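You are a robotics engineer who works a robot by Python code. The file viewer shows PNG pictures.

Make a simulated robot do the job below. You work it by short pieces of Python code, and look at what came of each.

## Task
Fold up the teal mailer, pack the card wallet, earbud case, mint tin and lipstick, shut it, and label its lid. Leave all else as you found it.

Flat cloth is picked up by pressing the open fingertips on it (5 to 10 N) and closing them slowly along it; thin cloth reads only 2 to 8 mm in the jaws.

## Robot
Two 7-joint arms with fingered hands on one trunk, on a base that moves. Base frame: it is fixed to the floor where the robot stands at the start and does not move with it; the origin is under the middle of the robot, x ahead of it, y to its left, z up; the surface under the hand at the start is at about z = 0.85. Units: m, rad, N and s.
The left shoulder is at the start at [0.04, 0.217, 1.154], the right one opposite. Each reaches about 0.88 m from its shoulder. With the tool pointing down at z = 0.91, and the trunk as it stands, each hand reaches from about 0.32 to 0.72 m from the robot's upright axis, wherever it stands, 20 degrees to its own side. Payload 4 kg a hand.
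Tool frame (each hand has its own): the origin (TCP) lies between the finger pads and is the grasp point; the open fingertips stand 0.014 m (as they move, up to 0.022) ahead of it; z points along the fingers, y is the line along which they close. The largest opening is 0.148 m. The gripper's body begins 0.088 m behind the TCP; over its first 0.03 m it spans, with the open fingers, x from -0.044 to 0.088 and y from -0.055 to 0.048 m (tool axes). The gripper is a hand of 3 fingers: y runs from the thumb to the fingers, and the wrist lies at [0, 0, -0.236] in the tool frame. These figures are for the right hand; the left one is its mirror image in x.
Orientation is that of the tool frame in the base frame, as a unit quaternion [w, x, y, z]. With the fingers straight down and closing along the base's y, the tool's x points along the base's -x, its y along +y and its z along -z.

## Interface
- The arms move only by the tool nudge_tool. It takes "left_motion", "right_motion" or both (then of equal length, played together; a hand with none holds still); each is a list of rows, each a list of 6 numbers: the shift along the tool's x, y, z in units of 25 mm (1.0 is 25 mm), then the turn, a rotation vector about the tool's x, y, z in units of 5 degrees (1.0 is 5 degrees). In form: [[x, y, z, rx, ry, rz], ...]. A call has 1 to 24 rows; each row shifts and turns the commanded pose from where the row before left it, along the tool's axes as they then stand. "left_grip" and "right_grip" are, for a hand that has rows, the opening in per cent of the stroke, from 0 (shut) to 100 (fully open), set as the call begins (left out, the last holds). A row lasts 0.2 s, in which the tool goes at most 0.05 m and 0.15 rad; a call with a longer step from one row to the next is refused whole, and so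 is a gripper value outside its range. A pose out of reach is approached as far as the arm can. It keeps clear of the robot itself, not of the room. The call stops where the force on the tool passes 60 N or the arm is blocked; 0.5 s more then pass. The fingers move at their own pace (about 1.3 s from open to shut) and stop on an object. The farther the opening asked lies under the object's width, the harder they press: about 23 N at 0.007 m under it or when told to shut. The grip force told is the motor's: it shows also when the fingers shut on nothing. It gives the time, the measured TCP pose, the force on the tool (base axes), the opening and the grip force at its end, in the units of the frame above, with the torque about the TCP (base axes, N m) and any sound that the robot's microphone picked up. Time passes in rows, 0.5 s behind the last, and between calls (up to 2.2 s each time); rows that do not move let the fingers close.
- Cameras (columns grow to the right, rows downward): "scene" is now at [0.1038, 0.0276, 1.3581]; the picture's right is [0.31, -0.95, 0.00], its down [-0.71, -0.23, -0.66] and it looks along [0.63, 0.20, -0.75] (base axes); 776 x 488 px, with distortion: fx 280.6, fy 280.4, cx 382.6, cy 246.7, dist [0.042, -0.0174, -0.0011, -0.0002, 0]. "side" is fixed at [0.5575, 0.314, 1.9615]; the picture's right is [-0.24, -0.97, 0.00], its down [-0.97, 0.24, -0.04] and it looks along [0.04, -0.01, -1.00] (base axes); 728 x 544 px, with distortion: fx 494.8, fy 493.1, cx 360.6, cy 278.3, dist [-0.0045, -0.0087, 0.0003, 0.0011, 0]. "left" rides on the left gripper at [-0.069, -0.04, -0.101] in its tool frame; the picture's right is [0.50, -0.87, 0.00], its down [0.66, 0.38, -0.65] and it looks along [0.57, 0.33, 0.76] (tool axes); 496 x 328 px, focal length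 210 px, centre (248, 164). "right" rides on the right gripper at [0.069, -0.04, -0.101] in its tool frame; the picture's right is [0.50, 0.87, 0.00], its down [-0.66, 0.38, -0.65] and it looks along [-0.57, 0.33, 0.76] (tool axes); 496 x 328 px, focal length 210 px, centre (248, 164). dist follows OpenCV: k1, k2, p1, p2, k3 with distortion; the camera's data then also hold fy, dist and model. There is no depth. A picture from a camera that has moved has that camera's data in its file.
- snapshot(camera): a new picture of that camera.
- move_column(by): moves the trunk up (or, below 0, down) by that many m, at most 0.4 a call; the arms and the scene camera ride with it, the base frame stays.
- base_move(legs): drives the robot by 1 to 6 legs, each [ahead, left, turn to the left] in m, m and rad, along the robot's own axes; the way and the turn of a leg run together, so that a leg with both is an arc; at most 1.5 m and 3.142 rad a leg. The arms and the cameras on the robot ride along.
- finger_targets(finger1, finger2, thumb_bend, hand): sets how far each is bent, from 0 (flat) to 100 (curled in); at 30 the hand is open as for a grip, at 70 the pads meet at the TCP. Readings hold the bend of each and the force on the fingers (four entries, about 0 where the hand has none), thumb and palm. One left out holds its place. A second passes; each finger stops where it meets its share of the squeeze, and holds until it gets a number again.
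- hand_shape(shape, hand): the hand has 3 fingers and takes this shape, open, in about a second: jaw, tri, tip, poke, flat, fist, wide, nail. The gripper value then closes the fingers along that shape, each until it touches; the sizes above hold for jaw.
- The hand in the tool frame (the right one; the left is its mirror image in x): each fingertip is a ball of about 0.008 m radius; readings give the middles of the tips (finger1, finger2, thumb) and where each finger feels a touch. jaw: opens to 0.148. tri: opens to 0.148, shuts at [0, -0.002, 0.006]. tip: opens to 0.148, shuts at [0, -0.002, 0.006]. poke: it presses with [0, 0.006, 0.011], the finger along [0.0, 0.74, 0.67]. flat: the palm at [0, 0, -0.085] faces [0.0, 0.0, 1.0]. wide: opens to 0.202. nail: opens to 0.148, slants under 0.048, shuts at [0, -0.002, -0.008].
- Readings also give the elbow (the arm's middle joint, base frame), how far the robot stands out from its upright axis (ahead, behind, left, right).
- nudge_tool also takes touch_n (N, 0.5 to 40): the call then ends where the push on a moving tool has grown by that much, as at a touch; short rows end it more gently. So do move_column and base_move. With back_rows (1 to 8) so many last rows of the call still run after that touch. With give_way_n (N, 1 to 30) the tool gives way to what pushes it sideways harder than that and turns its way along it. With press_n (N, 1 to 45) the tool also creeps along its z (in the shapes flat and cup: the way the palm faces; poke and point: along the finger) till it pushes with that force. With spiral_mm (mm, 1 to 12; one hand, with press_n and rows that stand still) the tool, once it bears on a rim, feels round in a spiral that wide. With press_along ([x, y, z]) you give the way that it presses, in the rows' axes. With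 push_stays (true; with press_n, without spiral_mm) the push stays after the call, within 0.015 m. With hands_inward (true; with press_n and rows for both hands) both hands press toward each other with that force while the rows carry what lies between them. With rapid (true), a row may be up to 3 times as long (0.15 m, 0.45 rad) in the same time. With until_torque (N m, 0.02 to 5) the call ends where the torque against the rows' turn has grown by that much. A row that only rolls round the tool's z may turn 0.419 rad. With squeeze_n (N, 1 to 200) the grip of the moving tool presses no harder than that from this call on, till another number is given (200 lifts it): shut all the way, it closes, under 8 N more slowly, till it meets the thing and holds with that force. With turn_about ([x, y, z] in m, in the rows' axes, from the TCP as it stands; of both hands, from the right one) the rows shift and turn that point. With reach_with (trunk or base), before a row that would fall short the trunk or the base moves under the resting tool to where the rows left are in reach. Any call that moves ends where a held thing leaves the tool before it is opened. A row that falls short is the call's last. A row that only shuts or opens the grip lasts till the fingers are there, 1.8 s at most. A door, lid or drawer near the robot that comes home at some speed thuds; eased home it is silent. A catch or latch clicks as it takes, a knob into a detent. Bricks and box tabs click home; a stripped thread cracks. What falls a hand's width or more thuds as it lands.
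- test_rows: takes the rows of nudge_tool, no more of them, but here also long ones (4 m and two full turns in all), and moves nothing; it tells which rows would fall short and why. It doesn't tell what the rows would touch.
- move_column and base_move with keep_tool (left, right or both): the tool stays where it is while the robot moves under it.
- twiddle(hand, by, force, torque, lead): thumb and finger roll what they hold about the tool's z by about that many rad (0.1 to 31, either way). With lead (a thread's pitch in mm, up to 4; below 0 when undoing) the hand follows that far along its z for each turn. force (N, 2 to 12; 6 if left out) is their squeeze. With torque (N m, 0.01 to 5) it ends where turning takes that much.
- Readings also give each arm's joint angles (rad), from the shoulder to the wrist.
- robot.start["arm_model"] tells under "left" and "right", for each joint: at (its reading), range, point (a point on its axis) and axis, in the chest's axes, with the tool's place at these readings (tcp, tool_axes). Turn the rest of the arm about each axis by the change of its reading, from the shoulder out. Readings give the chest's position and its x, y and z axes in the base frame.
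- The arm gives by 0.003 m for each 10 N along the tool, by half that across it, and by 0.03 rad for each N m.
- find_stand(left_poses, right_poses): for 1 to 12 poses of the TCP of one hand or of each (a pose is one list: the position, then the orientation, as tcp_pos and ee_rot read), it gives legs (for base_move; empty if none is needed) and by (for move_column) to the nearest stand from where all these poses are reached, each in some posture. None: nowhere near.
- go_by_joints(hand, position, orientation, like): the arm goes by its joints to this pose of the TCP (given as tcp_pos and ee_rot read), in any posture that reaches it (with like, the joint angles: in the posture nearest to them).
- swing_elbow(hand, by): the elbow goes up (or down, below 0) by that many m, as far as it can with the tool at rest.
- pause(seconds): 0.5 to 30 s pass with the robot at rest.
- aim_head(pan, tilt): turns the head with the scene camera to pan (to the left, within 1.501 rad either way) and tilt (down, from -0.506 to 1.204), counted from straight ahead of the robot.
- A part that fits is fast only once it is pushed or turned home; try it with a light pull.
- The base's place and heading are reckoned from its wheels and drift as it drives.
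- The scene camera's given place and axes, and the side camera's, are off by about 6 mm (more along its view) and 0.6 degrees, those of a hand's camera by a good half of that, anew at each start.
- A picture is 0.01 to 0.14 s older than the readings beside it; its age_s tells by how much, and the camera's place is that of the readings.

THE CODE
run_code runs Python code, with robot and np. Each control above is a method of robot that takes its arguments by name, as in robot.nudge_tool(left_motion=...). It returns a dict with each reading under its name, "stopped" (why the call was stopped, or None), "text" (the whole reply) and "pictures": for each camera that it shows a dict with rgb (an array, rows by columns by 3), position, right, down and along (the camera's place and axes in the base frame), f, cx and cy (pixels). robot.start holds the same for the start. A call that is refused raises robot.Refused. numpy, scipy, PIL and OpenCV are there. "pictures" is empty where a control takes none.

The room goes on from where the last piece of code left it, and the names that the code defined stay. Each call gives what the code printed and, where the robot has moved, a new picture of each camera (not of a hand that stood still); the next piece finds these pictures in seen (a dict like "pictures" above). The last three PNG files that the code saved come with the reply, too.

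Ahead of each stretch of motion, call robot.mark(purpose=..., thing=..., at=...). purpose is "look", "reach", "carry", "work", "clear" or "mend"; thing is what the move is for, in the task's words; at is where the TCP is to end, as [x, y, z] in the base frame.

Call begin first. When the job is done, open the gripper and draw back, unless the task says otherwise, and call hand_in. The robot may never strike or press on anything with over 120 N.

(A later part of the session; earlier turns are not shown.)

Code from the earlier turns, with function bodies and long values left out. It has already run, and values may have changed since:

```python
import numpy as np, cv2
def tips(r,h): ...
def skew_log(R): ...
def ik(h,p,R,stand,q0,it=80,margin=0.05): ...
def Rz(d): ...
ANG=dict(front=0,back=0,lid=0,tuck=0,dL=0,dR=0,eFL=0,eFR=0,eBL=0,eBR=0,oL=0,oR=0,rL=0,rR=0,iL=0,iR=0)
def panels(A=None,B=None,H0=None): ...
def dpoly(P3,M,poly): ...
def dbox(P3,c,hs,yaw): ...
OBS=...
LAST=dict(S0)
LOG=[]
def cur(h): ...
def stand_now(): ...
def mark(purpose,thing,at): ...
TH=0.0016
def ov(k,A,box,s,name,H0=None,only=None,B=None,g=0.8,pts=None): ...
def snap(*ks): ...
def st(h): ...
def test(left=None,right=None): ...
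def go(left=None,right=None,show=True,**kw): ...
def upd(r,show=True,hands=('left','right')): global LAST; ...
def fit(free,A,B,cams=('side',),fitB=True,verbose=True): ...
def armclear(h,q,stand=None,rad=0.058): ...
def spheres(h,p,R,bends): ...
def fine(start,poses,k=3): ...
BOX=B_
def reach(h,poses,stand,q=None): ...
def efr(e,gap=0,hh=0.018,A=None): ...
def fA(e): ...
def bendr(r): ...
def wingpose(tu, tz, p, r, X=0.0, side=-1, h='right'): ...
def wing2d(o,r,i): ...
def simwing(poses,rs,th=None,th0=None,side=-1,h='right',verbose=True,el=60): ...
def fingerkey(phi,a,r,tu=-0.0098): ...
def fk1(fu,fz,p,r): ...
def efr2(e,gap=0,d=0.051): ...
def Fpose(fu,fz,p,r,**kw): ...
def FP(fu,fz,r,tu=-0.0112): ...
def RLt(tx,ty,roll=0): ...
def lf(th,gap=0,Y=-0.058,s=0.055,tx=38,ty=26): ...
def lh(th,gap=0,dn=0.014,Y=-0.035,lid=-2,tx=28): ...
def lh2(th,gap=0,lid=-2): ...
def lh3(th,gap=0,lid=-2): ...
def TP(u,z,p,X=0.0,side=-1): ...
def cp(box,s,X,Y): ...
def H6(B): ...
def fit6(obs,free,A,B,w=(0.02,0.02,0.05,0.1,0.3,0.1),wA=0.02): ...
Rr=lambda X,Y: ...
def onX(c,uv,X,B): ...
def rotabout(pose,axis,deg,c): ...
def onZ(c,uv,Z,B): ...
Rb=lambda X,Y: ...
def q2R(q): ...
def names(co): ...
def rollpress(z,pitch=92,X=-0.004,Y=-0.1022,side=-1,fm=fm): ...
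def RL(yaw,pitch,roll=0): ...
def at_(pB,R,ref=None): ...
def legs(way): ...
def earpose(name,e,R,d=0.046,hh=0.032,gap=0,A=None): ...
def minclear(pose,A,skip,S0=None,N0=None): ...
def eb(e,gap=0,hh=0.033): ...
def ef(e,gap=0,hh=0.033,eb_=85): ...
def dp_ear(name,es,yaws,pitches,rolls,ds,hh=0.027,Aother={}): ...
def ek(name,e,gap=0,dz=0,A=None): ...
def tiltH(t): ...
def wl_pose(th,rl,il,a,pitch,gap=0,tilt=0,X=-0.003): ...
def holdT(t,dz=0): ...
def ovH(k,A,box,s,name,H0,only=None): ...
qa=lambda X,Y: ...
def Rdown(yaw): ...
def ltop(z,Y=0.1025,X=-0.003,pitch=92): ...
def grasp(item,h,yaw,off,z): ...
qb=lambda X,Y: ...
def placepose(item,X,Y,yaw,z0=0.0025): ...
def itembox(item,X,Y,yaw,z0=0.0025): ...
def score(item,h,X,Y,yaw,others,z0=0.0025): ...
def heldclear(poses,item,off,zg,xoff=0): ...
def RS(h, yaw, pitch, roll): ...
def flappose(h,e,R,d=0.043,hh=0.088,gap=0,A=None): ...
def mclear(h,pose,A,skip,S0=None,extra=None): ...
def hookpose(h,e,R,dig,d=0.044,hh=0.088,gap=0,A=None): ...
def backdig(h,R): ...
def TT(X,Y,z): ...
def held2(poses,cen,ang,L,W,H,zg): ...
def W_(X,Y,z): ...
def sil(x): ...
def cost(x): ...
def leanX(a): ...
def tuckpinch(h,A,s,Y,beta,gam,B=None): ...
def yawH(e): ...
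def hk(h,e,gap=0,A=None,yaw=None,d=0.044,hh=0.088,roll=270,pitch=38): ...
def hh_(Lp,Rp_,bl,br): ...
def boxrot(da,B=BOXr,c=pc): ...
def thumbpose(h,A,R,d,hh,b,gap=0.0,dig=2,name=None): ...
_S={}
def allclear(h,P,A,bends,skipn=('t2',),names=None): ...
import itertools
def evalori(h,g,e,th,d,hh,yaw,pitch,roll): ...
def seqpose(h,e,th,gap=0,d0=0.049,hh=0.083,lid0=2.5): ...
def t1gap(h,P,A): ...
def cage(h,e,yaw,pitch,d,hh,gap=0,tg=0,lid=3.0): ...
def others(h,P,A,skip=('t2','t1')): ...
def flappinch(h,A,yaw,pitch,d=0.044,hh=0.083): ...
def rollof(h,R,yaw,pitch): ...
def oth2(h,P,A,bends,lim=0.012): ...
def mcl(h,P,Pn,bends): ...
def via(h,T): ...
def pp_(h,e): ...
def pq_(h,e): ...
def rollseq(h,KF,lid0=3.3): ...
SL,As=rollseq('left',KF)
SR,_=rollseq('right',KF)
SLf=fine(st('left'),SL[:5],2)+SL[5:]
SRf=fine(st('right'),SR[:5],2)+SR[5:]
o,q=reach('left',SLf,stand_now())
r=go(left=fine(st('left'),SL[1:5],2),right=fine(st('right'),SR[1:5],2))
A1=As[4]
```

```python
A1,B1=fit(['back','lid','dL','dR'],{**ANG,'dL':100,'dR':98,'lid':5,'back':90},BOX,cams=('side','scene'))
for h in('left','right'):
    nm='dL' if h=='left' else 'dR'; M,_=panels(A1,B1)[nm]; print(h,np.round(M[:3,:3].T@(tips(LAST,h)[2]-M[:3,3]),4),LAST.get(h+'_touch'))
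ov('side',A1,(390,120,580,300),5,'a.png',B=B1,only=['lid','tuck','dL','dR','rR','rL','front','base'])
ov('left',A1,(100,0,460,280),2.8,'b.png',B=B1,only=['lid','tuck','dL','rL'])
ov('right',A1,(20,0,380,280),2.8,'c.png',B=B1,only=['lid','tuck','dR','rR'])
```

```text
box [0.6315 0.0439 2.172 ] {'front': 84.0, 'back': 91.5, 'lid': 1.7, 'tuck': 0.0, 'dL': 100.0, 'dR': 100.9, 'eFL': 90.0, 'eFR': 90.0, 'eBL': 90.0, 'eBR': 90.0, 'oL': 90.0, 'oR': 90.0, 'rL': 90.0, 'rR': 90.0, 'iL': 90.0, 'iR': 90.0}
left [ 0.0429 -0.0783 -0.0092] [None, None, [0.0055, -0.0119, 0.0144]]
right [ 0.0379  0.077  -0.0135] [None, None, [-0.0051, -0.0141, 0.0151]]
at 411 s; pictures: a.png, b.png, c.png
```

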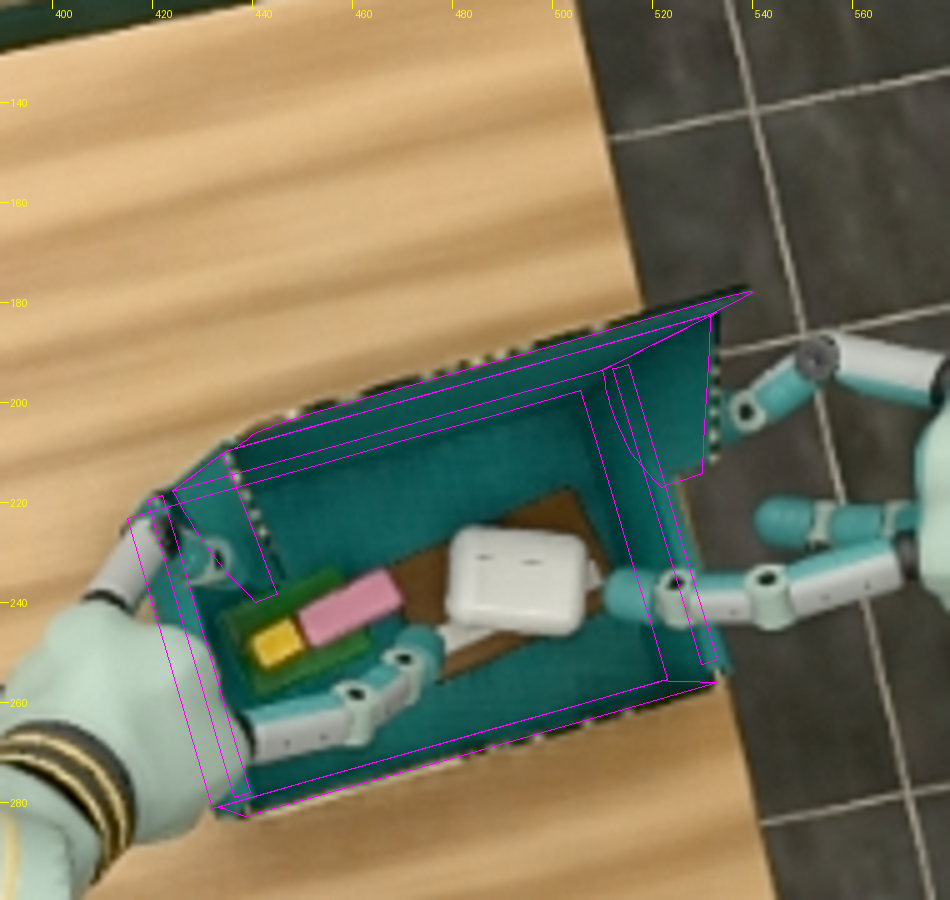

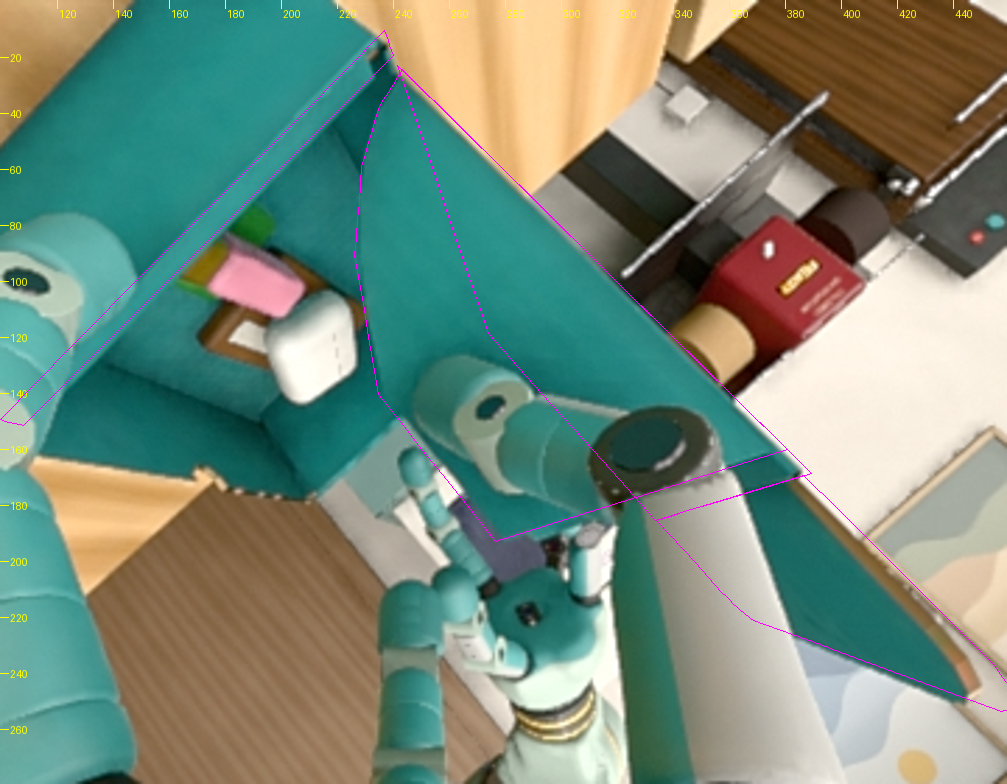

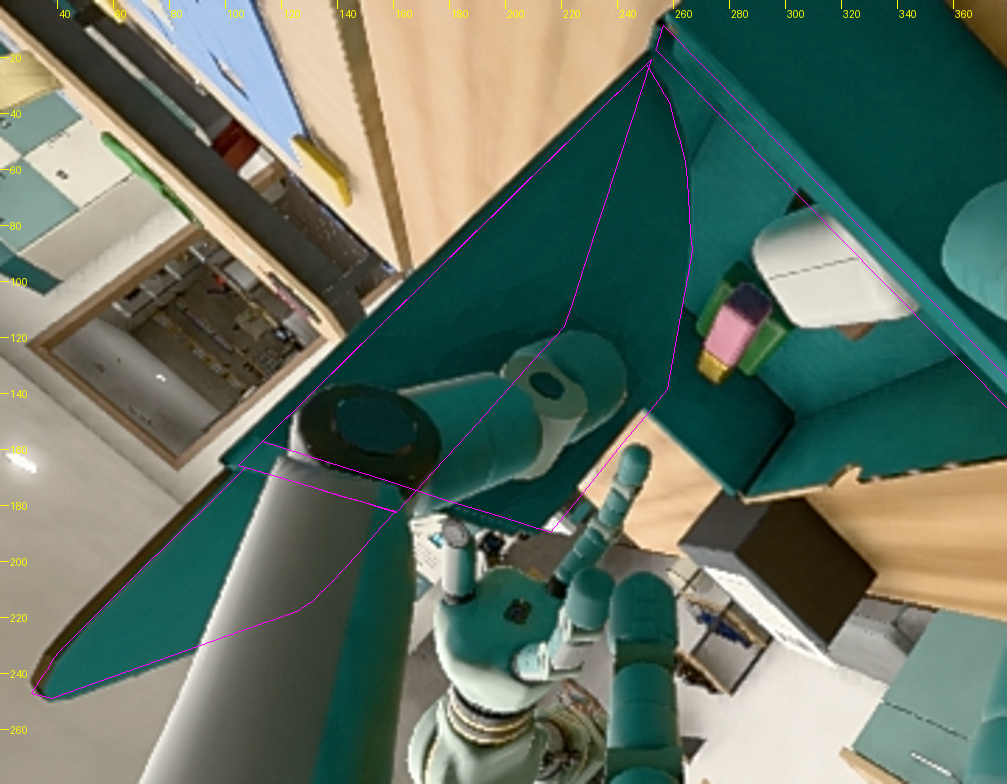

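```python
BOX[:]=[0.6318,0.0430,2.25]; ANG.update(back=91,lid=2)
XB=Rz(BOX[2])@np.array([1,0,0.]); YB=Rz(BOX[2])@np.array([0,1,0.])
def nailsup(R,n):
    v=R.T@n; return abs(v[0])*0.0052-0.0015*v[1]+0.0098*v[2]
grid=list(itertools.product(range(30,71,5),range(26,59,8),range(220,301,10)))
Rgrid=[RS('left',*g) for g in grid]; tt=np.array([0,-0.0115,0.005])
for bf in([35,35],[28,28]):
    Cc=[];Ns=[]
    for e,th in((85,0),(91,20),(92,36),(92,50)):
        Pn=panels({'dL':e,'dR':e,'lid':2+th}); M=Pn['dL'][0]; c_=M[:3,3]+M[:3,:2]@np.array([0.032,-0.092])-M[:3,2]*0.0087
        Cc.append([mcl('left',(c_-R@tt,R),Pn,bf+[68]) for R in Rgrid]); Ns.append([nailsup(R,M[:3,2]) for R in Rgrid])
    Cc=np.array(Cc); Ns=np.array(Ns)
    L=[(round(1000*Cc[:,i].min()),round(1000*Ns[1:,i].max(),1),grid[i]) for i in range(len(grid)) if Cc[:,i].min()>0.004 and Ns[1:,i].max()<0.0075]
    print(bf,'constant',sorted(L,reverse=True)[:25])
    for k in range(4): print('  ',k,sorted([(round(1000*Cc[k,i]),round(1000*Ns[k,i],1),grid[i]) for i in range(len(grid)) if Ns[k,i]<0.0068],reverse=True)[:8])
```

```text
[35, 35] constant [(21, np.float64(7.4), (65, 34, 220)), (17, np.float64(6.7), (70, 34, 220)), (14, np.float64(7.3), (60, 42, 230)), (14, np.float64(6.8), (70, 26, 220)), (11, np.float64(7.2), (65, 42, 220)), (9, np.float64(6.8), (65, 34, 230)), (9, np.float64(6.6), (65, 42, 230)), (8, np.float64(7.4), (55, 42, 240)), (8, np.float64(6.5), (70, 42, 220)), (5, np.float64(7.1), (60, 50, 230)), (5, np.float64(6.9), (65, 26, 230)), (5, np.float64(6.0), (70, 34, 230)), (4, np.float64(6.7), (60, 42, 240)), (4, np.float64(5.9), (70, 42, 230))]
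   0 [(30, np.float64(6.6), (60, 58, 220)), (30, np.float64(6.6), (55, 58, 230)), (30, np.float64(6.6), (50, 58, 240)), (30, np.float64(6.6), (45, 58, 250)), (30, np.float64(6.5), (65, 34, 220)), (30, np.float64(6.5), (60, 42, 230)), (30, np.float64(6.5), (40, 58, 260)), (30, np.float64(6.4), (65, 42, 220))]
   1 [(29, np.float64(6.3), (70, 50, 220)), (24, np.float64(6.5), (70, 42, 220)), (23, np.float64(6.6), (50, 58, 250)), (23, np.float64(6.4), (65, 50, 230)), (22, np.float64(6.7), (60, 58, 230)), (22, np.float64(6.7), (55, 58, 240)), (22, np.float64(6.6), (65, 58, 220)), (22, np.float64(6.0), (55, 58, 250))]
   2 [(21, np.float64(6.5), (70, 42, 220)), (18, np.float64(6.7), (70, 34, 220)), (14, np.float64(6.8), (70, 26, 220)), (13, np.float64(6.4), (65, 50, 230)), (12, np.float64(6.6), (65, 42, 230)), (10, np.float64(6.3), (70, 50, 220)), (10, np.float64(5.7), (70, 50, 230)), (10, np.float64(5.4), (35, 50, 300))]
   3 [(17, np.float64(6.6), (70, 34, 220)), (15, np.float64(6.6), (30, 42, 300)), (14, np.float64(6.7), (70, 26, 220)), (14, np.float64(5.3), (35, 50, 300)), (14, np.float64(4.6), (40, 50, 300)), (13, np.float64(5.9), (35, 42, 300)), (12, np.float64(3.9), (40, 58, 300)), (11, np.float64(6.0), (30, 50, 300))]
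[28, 28] constant [(22, np.float64(7.4), (65, 34, 220)), (17, np.float64(6.8), (70, 26, 220)), (17, np.float64(6.7), (70, 34, 220)), (14, np.float64(7.3), (60, 42, 230)), (11, np.float64(7.2), (65, 42, 220)), (11, np.float64(6.8), (65, 34, 230)), (9, np.float64(6.6), (65, 42, 230)), (8, np.float64(7.4), (55, 42, 240)), (8, np.float64(6.5), (70, 42, 220)), (7, np.float64(6.0), (70, 34, 230)), (6, np.float64(6.9), (65, 26, 230)), (6, np.float64(6.7), (60, 42, 240)), (5, np.float64(7.1), (60, 50, 230)), (4, np.float64(5.9), (70, 42, 230))]
   0 [(30, np.float64(6.6), (60, 58, 220)), (30, np.float64(6.6), (55, 58, 230)), (30, np.float64(6.6), (50, 58, 240)), (30, np.float64(6.6), (45, 58, 250)), (30, np.float64(6.5), (65, 34, 220)), (30, np.float64(6.5), (60, 42, 230)), (30, np.float64(6.5), (40, 58, 260)), (30, np.float64(6.4), (65, 42, 220))]
   1 [(29, np.float64(6.3), (70, 50, 220)), (25, np.float64(6.5), (70, 42, 220)), (23, np.float64(6.6), (50, 58, 250)), (23, np.float64(6.4), (65, 50, 230)), (22, np.float64(6.7), (60, 58, 230)), (22, np.float64(6.7), (55, 58, 240)), (22, np.float64(6.6), (65, 58, 220)), (21, np.float64(6.6), (70, 34, 220))]
   2 [(23, np.float64(6.5), (70, 42, 220)), (21, np.float64(6.7), (70, 34, 220)), (17, np.float64(6.8), (70, 26, 220)), (15, np.float64(6.6), (65, 42, 230)), (13, np.float64(6.4), (65, 50, 230)), (11, np.float64(6.8), (65, 34, 230)), (11, np.float64(6.4), (60, 50, 240)), (11, np.float64(4.7), (35, 58, 300))]
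   3 [(20, np.float64(6.6), (30, 42, 300)), (19, np.float64(5.3), (35, 50, 300)), (18, np.float64(5.9), (35, 42, 300)), (17, np.float64(6.7), (70, 26, 220)), (17, np.float64(6.6), (70, 34, 220)), (17, np.float64(4.6), (40, 50, 300)), (16, np.float64(6.0), (30, 50, 300)), (15, np.float64(6.3), (35, 34, 300))]
at 411 s; pictures: none, as the robot has not moved
```

```python
def pinchclear(h,P,Pn,bends=(69,69,68)):
    key=(h,tuple(bends))
    if key not in _S: _S[key]=spheres(h,np.zeros(3),np.eye(3),list(bends))
    S0,N0=_S[key]; X=P[0]+S0[:,:3]@P[1].T; s='L' if h=='left' else 'R'; o=(0.05,None)
    for n in('lid','tuck','o'+s,'r'+s,'front'):
        dd=dpoly(X,*Pn[n])-S0[:,3]-TH/2; i=dd.argmin()
        if dd[i]<o[0]: o=(dd[i],N0[i]+'-'+n)
    dd=dbox(X,*OBS['table'])-S0[:,3]
    if dd.min()<o[0]: o=(dd.min(),'table')
    return round(o[0]*1000),o[1]
for th in(0,22,36,44):
    A={'dL':96,'dR':95,'lid':2+th}; Pn=panels(A); print('theta',th)
    for yaw in(62,72,80):
        row=[]
        for pitch in(14,22,30,38):
            P,tl=flappinch('right',A,yaw,pitch,0.044,0.078); q,er=ik('right',*P,stand_now(),LAST['right_joint angles'],it=300)
            row.append((pitch,round(tl),pinchclear('right',P,Pn)[0],pinchclear('right',P,Pn,(35,35,67))[0] if th==0 else pinchclear('right',P,Pn,(63,63,63))[0],round(er*1000),[float(x) for x in np.round(q[4:],1)]))
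        print('  ',yaw,row)
```

```text
theta 0
   62 [(14, 32, 31, 29, 20, [-2.8, 1.0, 1.6]), (22, 30, 31, 18, 25, [-2.8, 1.0, 2.1]), (30, 28, 32, 7, 7, [-2.8, 1.1, 2.4]), (38, 25, 30, -3, 0, [-2.7, 1.1, 2.6])]
   72 [(14, 22, 32, 25, 58, [-2.8, 1.1, 1.1]), (22, 21, 32, 15, 73, [-2.8, 1.2, 2.0]), (30, 20, 31, 5, 39, [-2.8, 1.2, 2.6]), (38, 18, 30, -4, 4, [-2.8, 1.1, 3.0])]
   80 [(14, 14, 33, 21, 72, [-2.8, 1.0, 0.5]), (22, 14, 32, 11, 74, [-2.8, 1.1, 3.0]), (30, 13, 31, 3, 43, [-2.8, 1.2, 3.0]), (38, 12, 29, -6, 13, [-2.8, 1.3, 3.0])]
theta 22
   62 [(14, 31, 23, 19, 20, [-2.8, 1.2, 1.2]), (22, 29, 30, 23, 31, [-2.8, 1.0, 2.0]), (30, 27, 25, 18, 17, [-2.8, 1.1, 2.3]), (38, 24, 18, 12, 0, [-2.8, 1.1, 2.7])]
   72 [(14, 21, 22, 17, 55, [-2.8, 1.0, 1.2]), (22, 20, 29, 23, 79, [-2.8, 1.0, 2.0]), (30, 18, 25, 19, 51, [-2.8, 1.2, 2.5]), (38, 16, 20, 13, 17, [-2.8, 1.2, 3.0])]
   80 [(14, 14, 22, 16, 64, [-2.8, 1.0, 0.6]), (22, 13, 29, 22, 116, [-2.8, 1.2, 2.0]), (30, 11, 25, 18, 57, [-2.8, 1.2, 3.0]), (38, 10, 20, 13, 27, [-2.8, 1.3, 3.0])]
theta 36
   62 [(14, 30, 5, 0, 16, [-2.8, 1.2, 1.1]), (22, 28, 14, 9, 32, [-2.8, 1.0, 1.9]), (30, 25, 12, 7, 28, [-2.8, 1.2, 2.1]), (38, 22, 3, -2, 6, [-2.8, 1.1, 2.7])]
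   72 [(14, 20, 3, -2, 48, [-2.8, 1.0, 1.0]), (22, 19, 12, 7, 69, [-2.8, 1.0, 1.8]), (30, 17, 14, 9, 60, [-2.8, 1.2, 2.4]), (38, 15, 5, 0, 26, [-2.8, 1.1, 3.0])]
   80 [(14, 13, 1, -3, 57, [-2.8, 1.0, 0.6]), (22, 12, 10, 5, 86, [-2.8, 1.1, 0.6]), (30, 10, 15, 9, 66, [-2.8, 1.2, 3.0]), (38, 9, 6, 1, 35, [-2.8, 1.3, 3.0])]
theta 44
   62 [(14, 29, -7, -7, 11, [-2.8, 1.1, 1.2]), (22, 27, 2, -3, 31, [-2.8, 1.0, 1.9]), (30, 25, 4, -2, 31, [-2.8, 1.2, 2.1]), (38, 22, -5, -10, 9, [-2.8, 1.1, 2.6])]
   72 [(14, 20, -7, -8, 46, [-2.8, 1.0, 1.0]), (22, 18, 0, -5, 68, [-2.8, 1.0, 1.6]), (30, 16, 6, 0, 65, [-2.8, 1.2, 2.3]), (38, 14, -3, -8, 30, [-2.8, 1.1, 3.0])]
   80 [(14, 12, -7, -10, 53, [-2.8, 1.0, 0.6]), (22, 11, -2, -6, 81, [-2.8, 1.1, 0.6]), (30, 10, 6, 1, 70, [-2.8, 1.2, 3.0]), (38, 8, -2, -7, 40, [-2.8, 1.3, 3.0])]
at 411 s; pictures: none, as the robot has not moved
```

```python
r=upd(robot.pause(seconds=1.5)); print(r['text'][:600]); print(r.get('left_touch'),r.get('right_touch'),r['left_fingertips'],r['right_fingertips'])
for h in('left','right'):
    nm='dL' if h=='left' else 'dR'; M,_=panels({'dL':102,'dR':96})[nm]; print(h,np.round(M[:3,:3].T@np.array(r[h+'_contact_force']),2))
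```

```text
t 412.3 stopped: None
  left p [0.6356, 0.1428, 0.9913] F [-0.7, 0.9, 0.6] T [0.01, 0.01, 0.03] gap 0.0631 bend [35.0, 35.0, 67.0] ff [0.1, 0.1, 0.0, 0.0, 1.5, 0.0] q [ 1.41  0.77 -1.44  1.82 -1.96  0.92  0.86]
  right p [0.6434, -0.0583, 0.9907] F [0.5, -1.7, 0.3] T [0.02, -0.02, -0.05] gap 0.0654 bend [35.0, 36.0, 67.0] ff [0.0, 0.0, 0.0, 0.1, 2.0, 0.1] q [ 1.64  0.85 -1.78  1.76 -1.52  0.67  0.6 ]
t: 412.3
left_tcp_pos: [0.6356, 0.1428, 0.9913]
left_ee_rot: [0.093, 0.667, -0.626, 0.393]
left_contact_force: [-0.7, 0.9, 0.6]
left_mean force: [0.1, 1.87, 0.48]
left_wrist_torque: [0.01, 0.01, 0.03]
left_finger_gap: 0.0631
left_finger_force: 1.1
left_shape: fingers
left_bend: [35.0, 35.0, 67.0]
left_finger forces: [0.1, 0.1, 0.0, 0.0, 1.5, 0.0]
left_fingertips: [[-0.0622, 0.0365, 0.0065], [0.063, 0.036, 0.006], [0.0004, -0.0101, 0.0043]]
left_touch: [-, -, [0.0043, -0.0107, 0.0133]]
left_joint angles: [1.414, 0.773, -1.436, 1.82, -1.957, 0.916, 0.857]
left_elbow: [0.3632, 0.5087, 1.1408]
rig
[None, None, [0.0043, -0.0107, 0.0133]] [None, None, [-0.0057, -0.0152, 0.0148]] [[-0.0622, 0.0365, 0.0065], [0.063, 0.036, 0.006], [0.0004, -0.0101, 0.0043]] [[0.0626, 0.0358, 0.0067], [-0.0608, 0.0356, 0.0077], [0.0005, -0.0136, 0.0057]]
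left [ 0.43 -0.63 -1.04]
right [-0.63  0.28 -1.66]
at 412 s; pictures: scene, side
```

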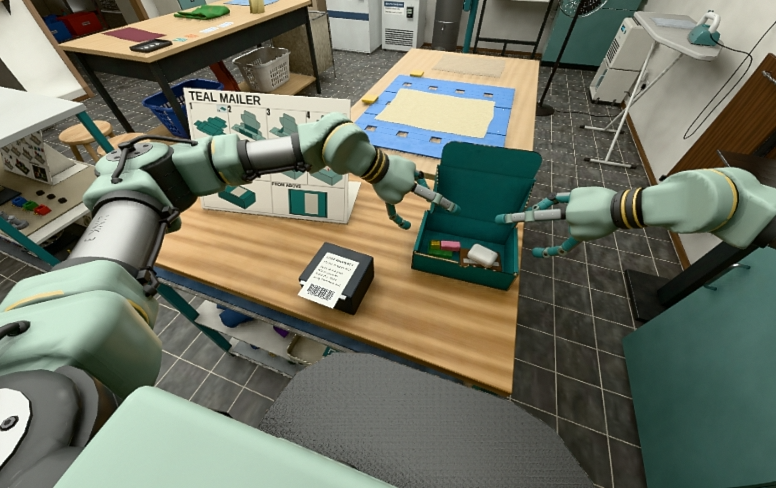

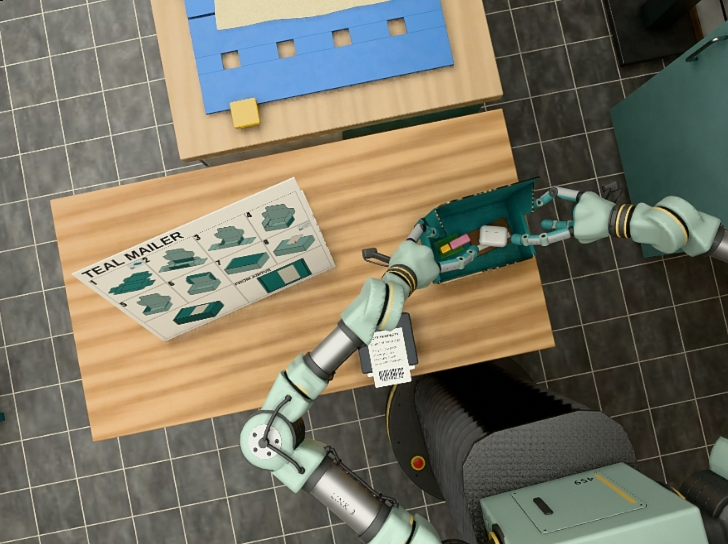

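```python
for h in('left','right'):
    nm='dL' if h=='left' else 'dR'; M,_=panels({'dL':102,'dR':96})[nm]; print(h,r[h+'_mean force'],np.round(M[:3,:3].T@np.array(r[h+'_mean force']),2))
# force bias from earlier free-air readings
for h in('left','right'):
    F=np.array([l[h+'_contact_force'] for l in LOG[-45:] if h+'_contact_force' in l and max(l[h+'_finger forces'])<0.3]); print(h,len(F),F.mean(0).round(2),F.std(0).round(2))
```

```text
left [0.1, 1.87, 0.48] [-0.58 -0.47 -1.78]
right [0.69, -1.98, 0.03] [-0.82 -0.   -1.93]
left 18 [0.04 0.03 0.07] [0.44 0.49 0.4 ]
right 26 [-0.03 -0.02 -0.01] [0.63 0.55 0.36]
at 412 s; pictures: none, as the robot has not moved
```

```python
TT_={h:np.array(LAST[h+'_fingertips'][2]) for h in('left','right')}
def tp(h,e,lidtot,ypr,d,hh,back=90):
    name='dR' if h=='right' else 'dL'; s=1 if h=='right' else -1
    A={'dL':e,'dR':e,'back':back,'lid':lidtot+90-back}; M=panels(A)[name][0]; R=RS(h,*ypr)
    off=max(0.0075,nailsup(R,M[:3,2]))+0.00125
    return (M[:3,3]+M[:3,:3]@np.array([d,s*hh,-off])-R@TT_[h],R),A
def thloc(h,A,B=None):
    M,_=panels(A,B)['dL' if h=='left' else 'dR']; return np.round(M[:3,:3].T@(tips(LAST,h)[2]-M[:3,3]),4)
for e in(92,96,100,104): print(e,[ (thloc(h,{'dL':e,'dR':e}),round(nailsup(cur(h)[1],panels({'dL':e,'dR':e})['dL' if h=='left' else 'dR'][0][:3,2])+0.00125,4)) for h in('left','right')])
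K1=[(91,2.5,(26,42,240),0.042,0.078,90.5),(83,2,(21,42,240),0.041,0.078,90),(76,1,(17,42,240),0.038,0.079,89.5),(73,0,(15,42,240),0.033,0.082,89),(73,-1,(15,42,240),0.028,0.085,88),(73,-1,(15,42,240),0.025,0.087,88)]
PL=[tp('left',*k)[0] for k in K1]; PR=[tp('right',*k)[0] for k in K1]
for k in K1: print({a:b for a,b in oth2('left',*tp('left',*k),[35,35,67],0.012).items()})
print(np.round(PL[0][0]-st('left')[0],4),np.round(PR[0][0]-st('right')[0],4),test(left=PL,right=PR))
```

```text
92 [(array([ 0.0447, -0.078 , -0.0043]), np.float64(0.0113)), (array([ 0.0409,  0.0771, -0.0065]), np.float64(0.0113))]
96 [(array([ 0.0443, -0.078 , -0.0074]), np.float64(0.0115)), (array([ 0.0403,  0.0771, -0.0094]), np.float64(0.0116))]
100 [(array([ 0.0436, -0.078 , -0.0104]), np.float64(0.0117)), (array([ 0.0396,  0.0771, -0.0122]), np.float64(0.0118))]
104 [(array([ 0.0428, -0.078 , -0.0135]), np.float64(0.0119)), (array([ 0.0386,  0.0771, -0.0149]), np.float64(0.0119))]
{'t2-dL': 2, 'f2-dL': 7}
{'t2-dL': 2, 'f2-dL': 7}
{'t2-dL': 2, 'f2-dL': 7}
{'t2-dL': 2, 'f2-dL': 7}
{'t2-dL': 2, 'f2-dL': 7}
{'t2-dL': 2, 'f2-dL': 7}
[0.0026 0.0092 0.0012] [ 0.0007 -0.0075  0.0012] True
at 412 s; pictures: scene, side
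```

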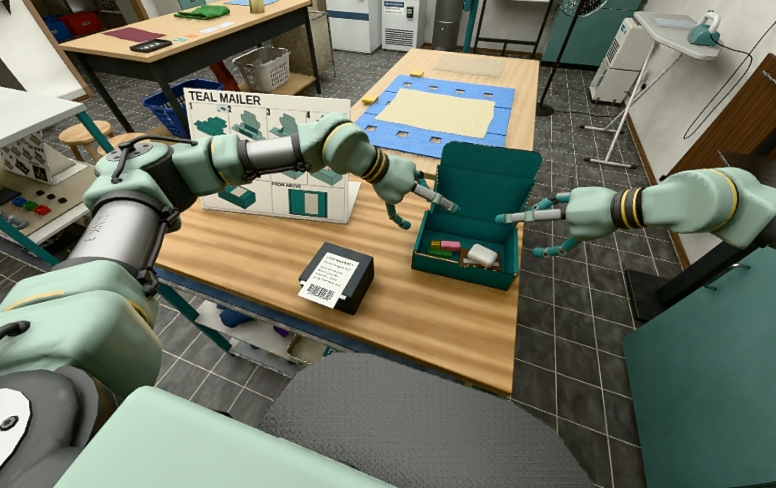

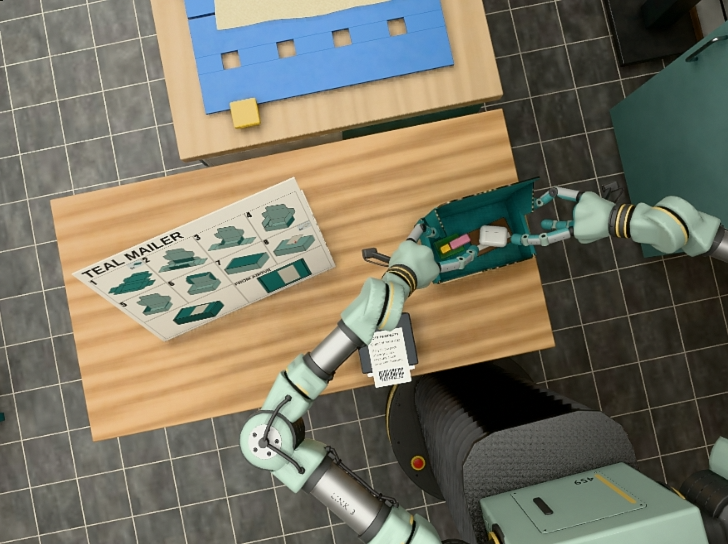

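```python
mark('mend','thumbs nearer the dust flap creases',PR[-1][0])
r=go(left=PL,right=PR); print(r.get('left_touch'),r.get('right_touch'),r['left_fingertips'][2],r['right_fingertips'][2])
snap('side','scene','left','right')
A1,B1=fit(['back','lid','dL','dR'],{**ANG,'dL':73,'dR':73,'lid':1,'back':88},BOX,cams=('side','scene'))
for h in('left','right'): print(h,thloc(h,A1,B1))
ov('side',A1,(390,120,580,300),5,'a.png',B=B1,only=['lid','tuck','dL','dR','rR','rL','front','base'])
ov('left',A1,(100,0,460,280),2.8,'b.png',B=B1,only=['lid','tuck','dL','rL'])
ov('right',A1,(20,0,380,280),2.8,'c.png',B=B1,only=['lid','tuck','dR','rR'])
```

```text
t 414.0 stopped: None
  left p [0.6683, 0.1647, 1.0043] F [-0.3, 2.1, -1.0] T [-0.03, -0.02, 0.01] gap 0.0623 bend [35.0, 35.0, 68.0] ff [0.0, 0.0, 0.1, 0.0, 1.6, 0.0] q [ 1.43  0.7  -1.38  1.44 -1.5   1.12  0.04]
  right p [0.6739, -0.0743, 1.0037] F [0.1, -2.2, -1.1] T [-0.01, 0.0, -0.04] gap 0.0638 bend [35.0, 36.0, 67.0] ff [0.0, 0.0, 0.1, 0.0, 1.7, 0.0] q [ 1.58  0.75 -1.64  1.37 -1.2   1.08 -0.2 ]
   left miss mm [-0.4  2.4  1.3] deg [-0.   0.2  0.1] elbow [0.3807, 0.4881, 1.1485]
   right miss mm [-0.3 -0.4  0.5] deg [-0.2 -0.1 -0.2] elbow [0.3881, -0.3824, 1.1841]
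[None, None, [0.0053, -0.0099, 0.0129]] [None, None, [-0.0047, -0.0127, 0.0145]] [-0.0001, -0.0085, 0.0037] [-0.0002, -0.0114, 0.0053]
box [0.6315 0.0435 2.6764] {'front': 84.0, 'back': 89.2, 'lid': -1.8, 'tuck': 0.0, 'dL': 75.7, 'dR': 75.2, 'eFL': 90.0, 'eFR': 90.0, 'eBL': 90.0, 'eBR': 90.0, 'oL': 90.0, 'oR': 90.0, 'rL': 90.0, 'rR': 90.0, 'iL': 90.0, 'iR': 90.0}
left [ 0.0268 -0.0872 -0.0142]
right [ 0.0291  0.0867 -0.0122]
at 414 s; pictures: scene, right, left, side, a.png, b.png, c.png
```

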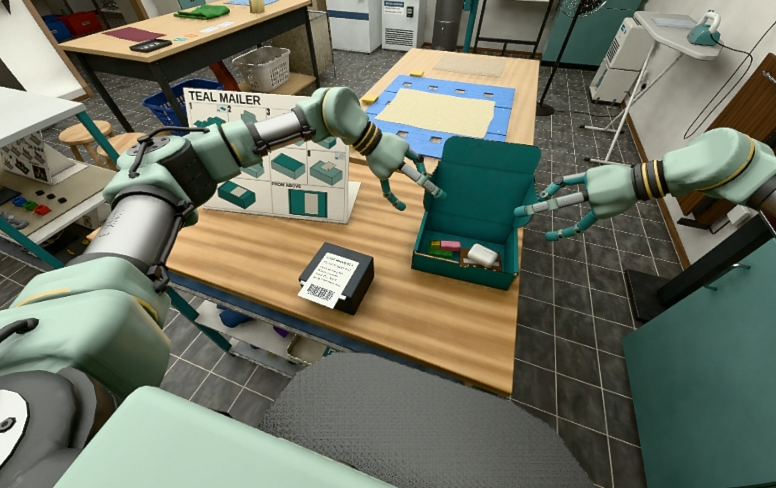

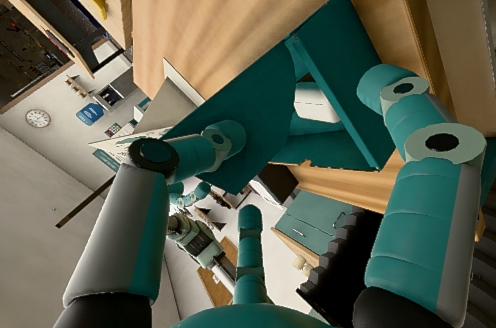

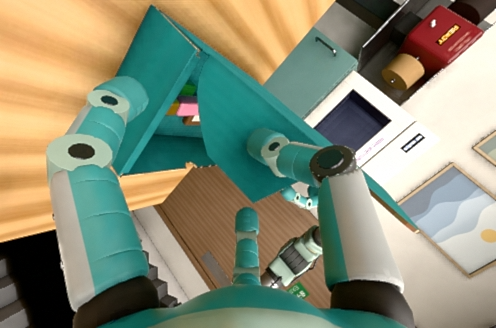

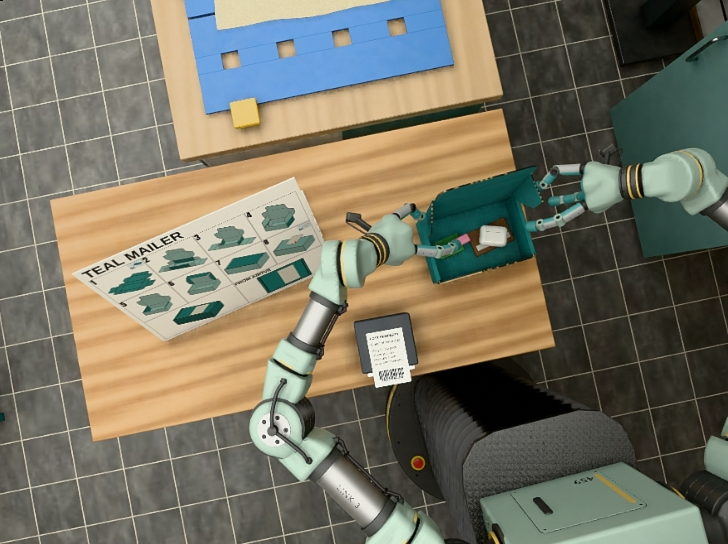

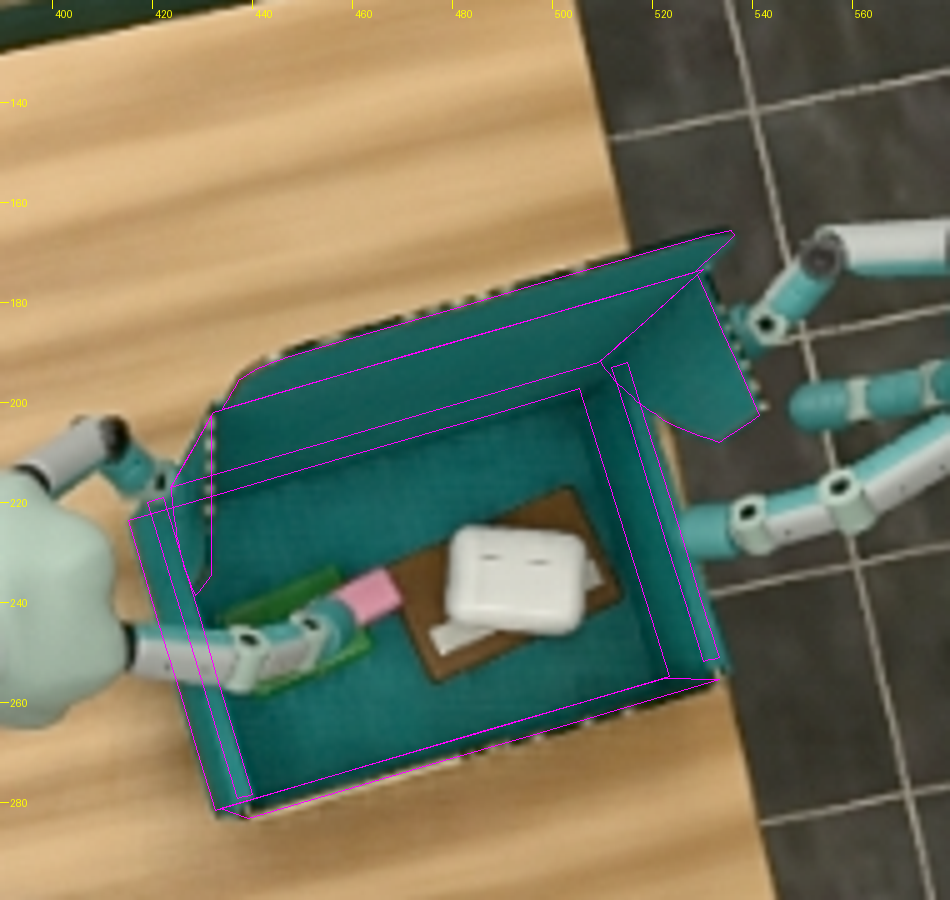

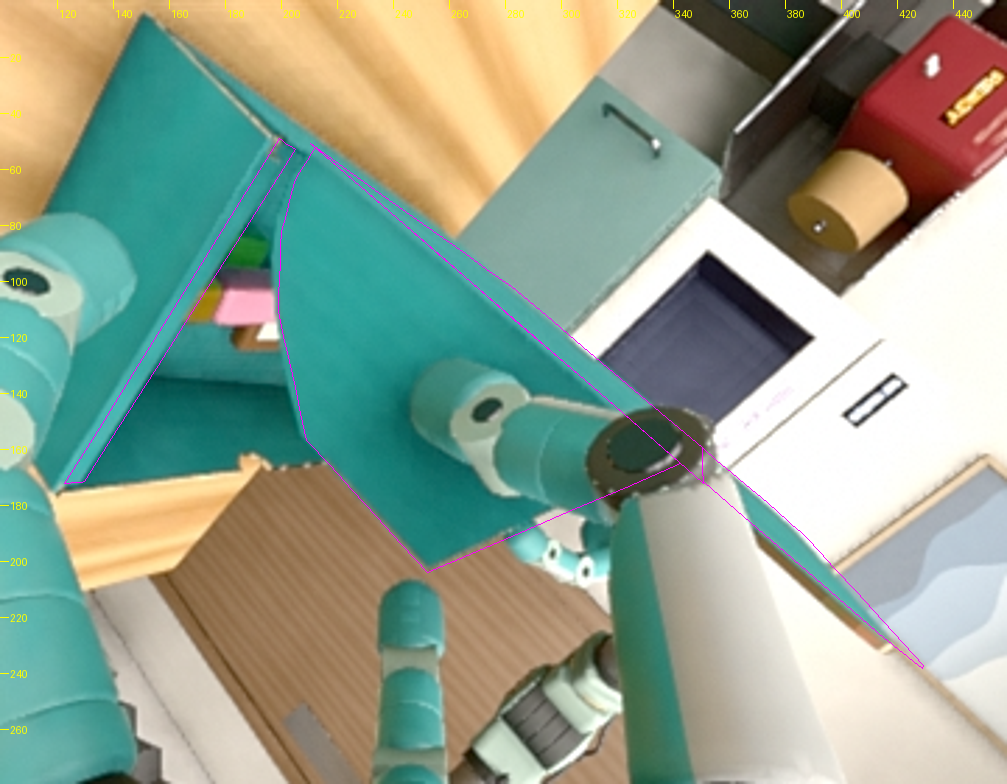

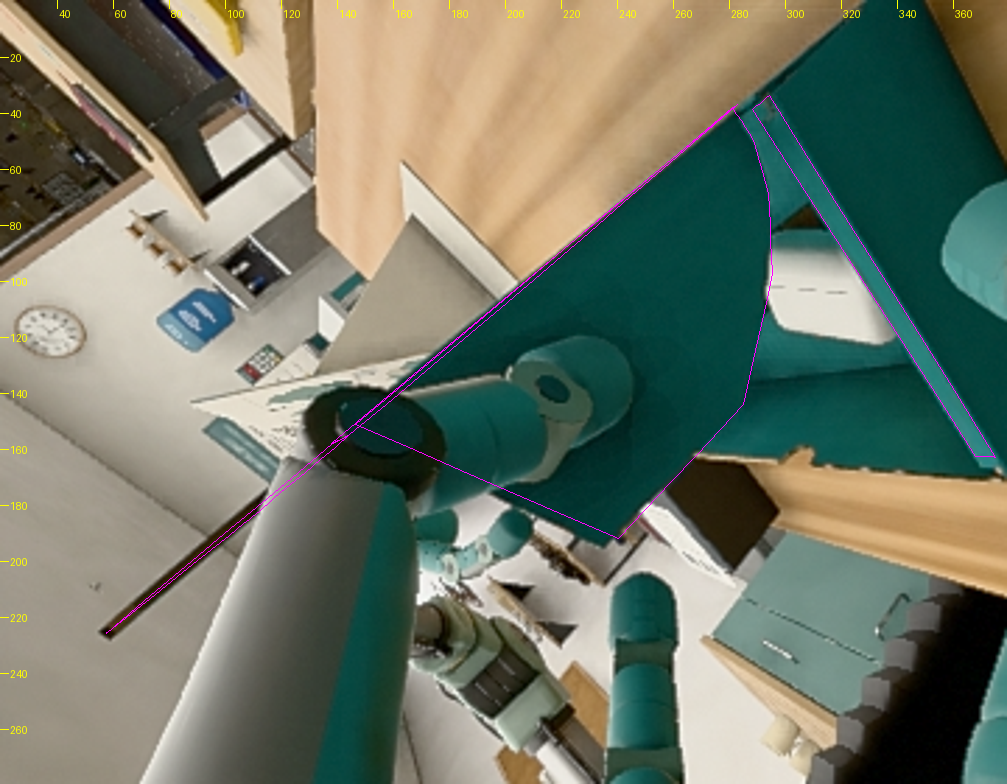

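```python
BOX[:]=[0.6316,0.0436,2.5]
XB=Rz(BOX[2])@np.array([1,0,0.]); YB=Rz(BOX[2])@np.array([0,1,0.])
TT_={h:np.array(LAST[h+'_fingertips'][2]) for h in('left','right')}
K2=[(74,-2.5,(15,42,240),0.023,0.092,88.5),(75,-2.5,(16,42,240),0.019,0.096,88.5),(84,-1,(19,42,240),0.019,0.096,89.5),(90,2,(22,42,240),0.019,0.0955,90.5),(93,5,(25,42,240),0.0195,0.095,90.5),(95,8,(27,42,239),0.02,0.0945,90.5),(97,12,(29,42,238),0.02,0.094,90.5),(98,16,(30,42,237),0.02,0.094,90.5)]
PL=[tp('left',*k)[0] for k in K2]; PR=[tp('right',*k)[0] for k in K2]
for k in K2[::2]+K2[-1:]: print({a:b for a,b in oth2('left',*tp('left',*k),[35,35,67],0.012).items()})
print(np.round(PL[0][0]-st('left')[0],4),np.round(PR[0][0]-st('right')[0],4))
mark('work','dust flaps and lid of the mailer',tp('right',97,52,(30,42,236),0.02,0.094,90.5)[0][0])
r=go(left=PL,right=PR); print(r.get('left_touch'),r.get('right_touch'),r['left_fingertips'][2],r['right_fingertips'][2])
snap('side','scene','left','right')
A1,B1=fit(['back','lid','dL','dR'],{**ANG,'dL':93,'dR':93,'lid':11,'back':90.5},BOX,cams=('side','scene'))
for h in('left','right'): print(h,thloc(h,A1,B1))
ov('side',A1,(390,120,580,300),5,'a.png',B=B1,only=['lid','tuck','dL','dR','rR','rL','front','base'])
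ov('left',A1,(100,0,460,280),2.8,'b.png',B=B1,only=['lid','tuck','dL','rL'])
ov('right',A1,(20,0,380,280),2.8,'c.png',B=B1,only=['lid','tuck','dR','rR'])
```

```text
{'t2-lid': 11, 't2-dL': 1, 'f2-dL': 6}
{'t2-lid': 8, 'f2-lid': 11, 't2-dL': 1, 'f2-dL': 6}
{'t2-lid': 8, 'f2-lid': 11, 't2-dL': 1, 'f2-dL': 6}
{'t2-lid': 9, 'f2-lid': 11, 't2-dL': 1, 'f2-dL': 6}
{'t2-lid': 9, 'f2-lid': 10, 't2-dL': 1, 'f2-dL': 6}
[ 0.0041 -0.0008  0.0055] [0.0056 0.0027 0.0055]
t 416.2 stopped: None
  left p [0.639, 0.1506, 1.0008] F [0.5, 2.1, 0.9] T [0.01, -0.01, 0.05] gap 0.0627 bend [35.0, 35.0, 67.0] ff [0.0, 0.0, 0.1, 0.1, 2.1, 0.0] q [ 1.49  0.79 -1.5   1.81 -1.85  0.87  0.76]
  right p [0.6452, -0.0629, 1.0006] F [0.2, -2.3, 0.6] T [-0.03, 0.02, -0.04] gap 0.0651 bend [35.0, 36.0, 67.0] ff [0.0, 0.0, 0.0, 0.1, 2.4, 0.0] q [ 1.7   0.85 -1.81  1.73 -1.42  0.7   0.45]
   left miss mm [-0.3  0.9  0.5] deg [-0.  -0.1 -0.1] elbow [0.3614, 0.5154, 1.1573]
   right miss mm [-0.2 -0.3  0.5] deg [ 0.2  0.2 -0.2] elbow [0.3624, -0.4111, 1.2038]
[None, None, [0.0045, -0.0106, 0.0138]] [None, None, [-0.0043, -0.0138, 0.0149]] [-0.0002, -0.0095, 0.004] [-0.0002, -0.0131, 0.0066]
box [0.6257 0.0437 2.5565] {'front': 84.0, 'back': 90.3, 'lid': 4.9, 'tuck': 0.0, 'dL': 100.9, 'dR': 95.7, 'eFL': 90.0, 'eFR': 90.0, 'eBL': 90.0, 'eBR': 90.0, 'oL': 90.0, 'oR': 90.0, 'rL': 90.0, 'rR': 90.0, 'iL': 90.0, 'iR': 90.0}
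left [ 0.0299 -0.0883 -0.0152]
right [ 0.0304  0.0879 -0.012 ]
at 416 s; pictures: scene, right, left, side, a.png, b.png, c.png
```

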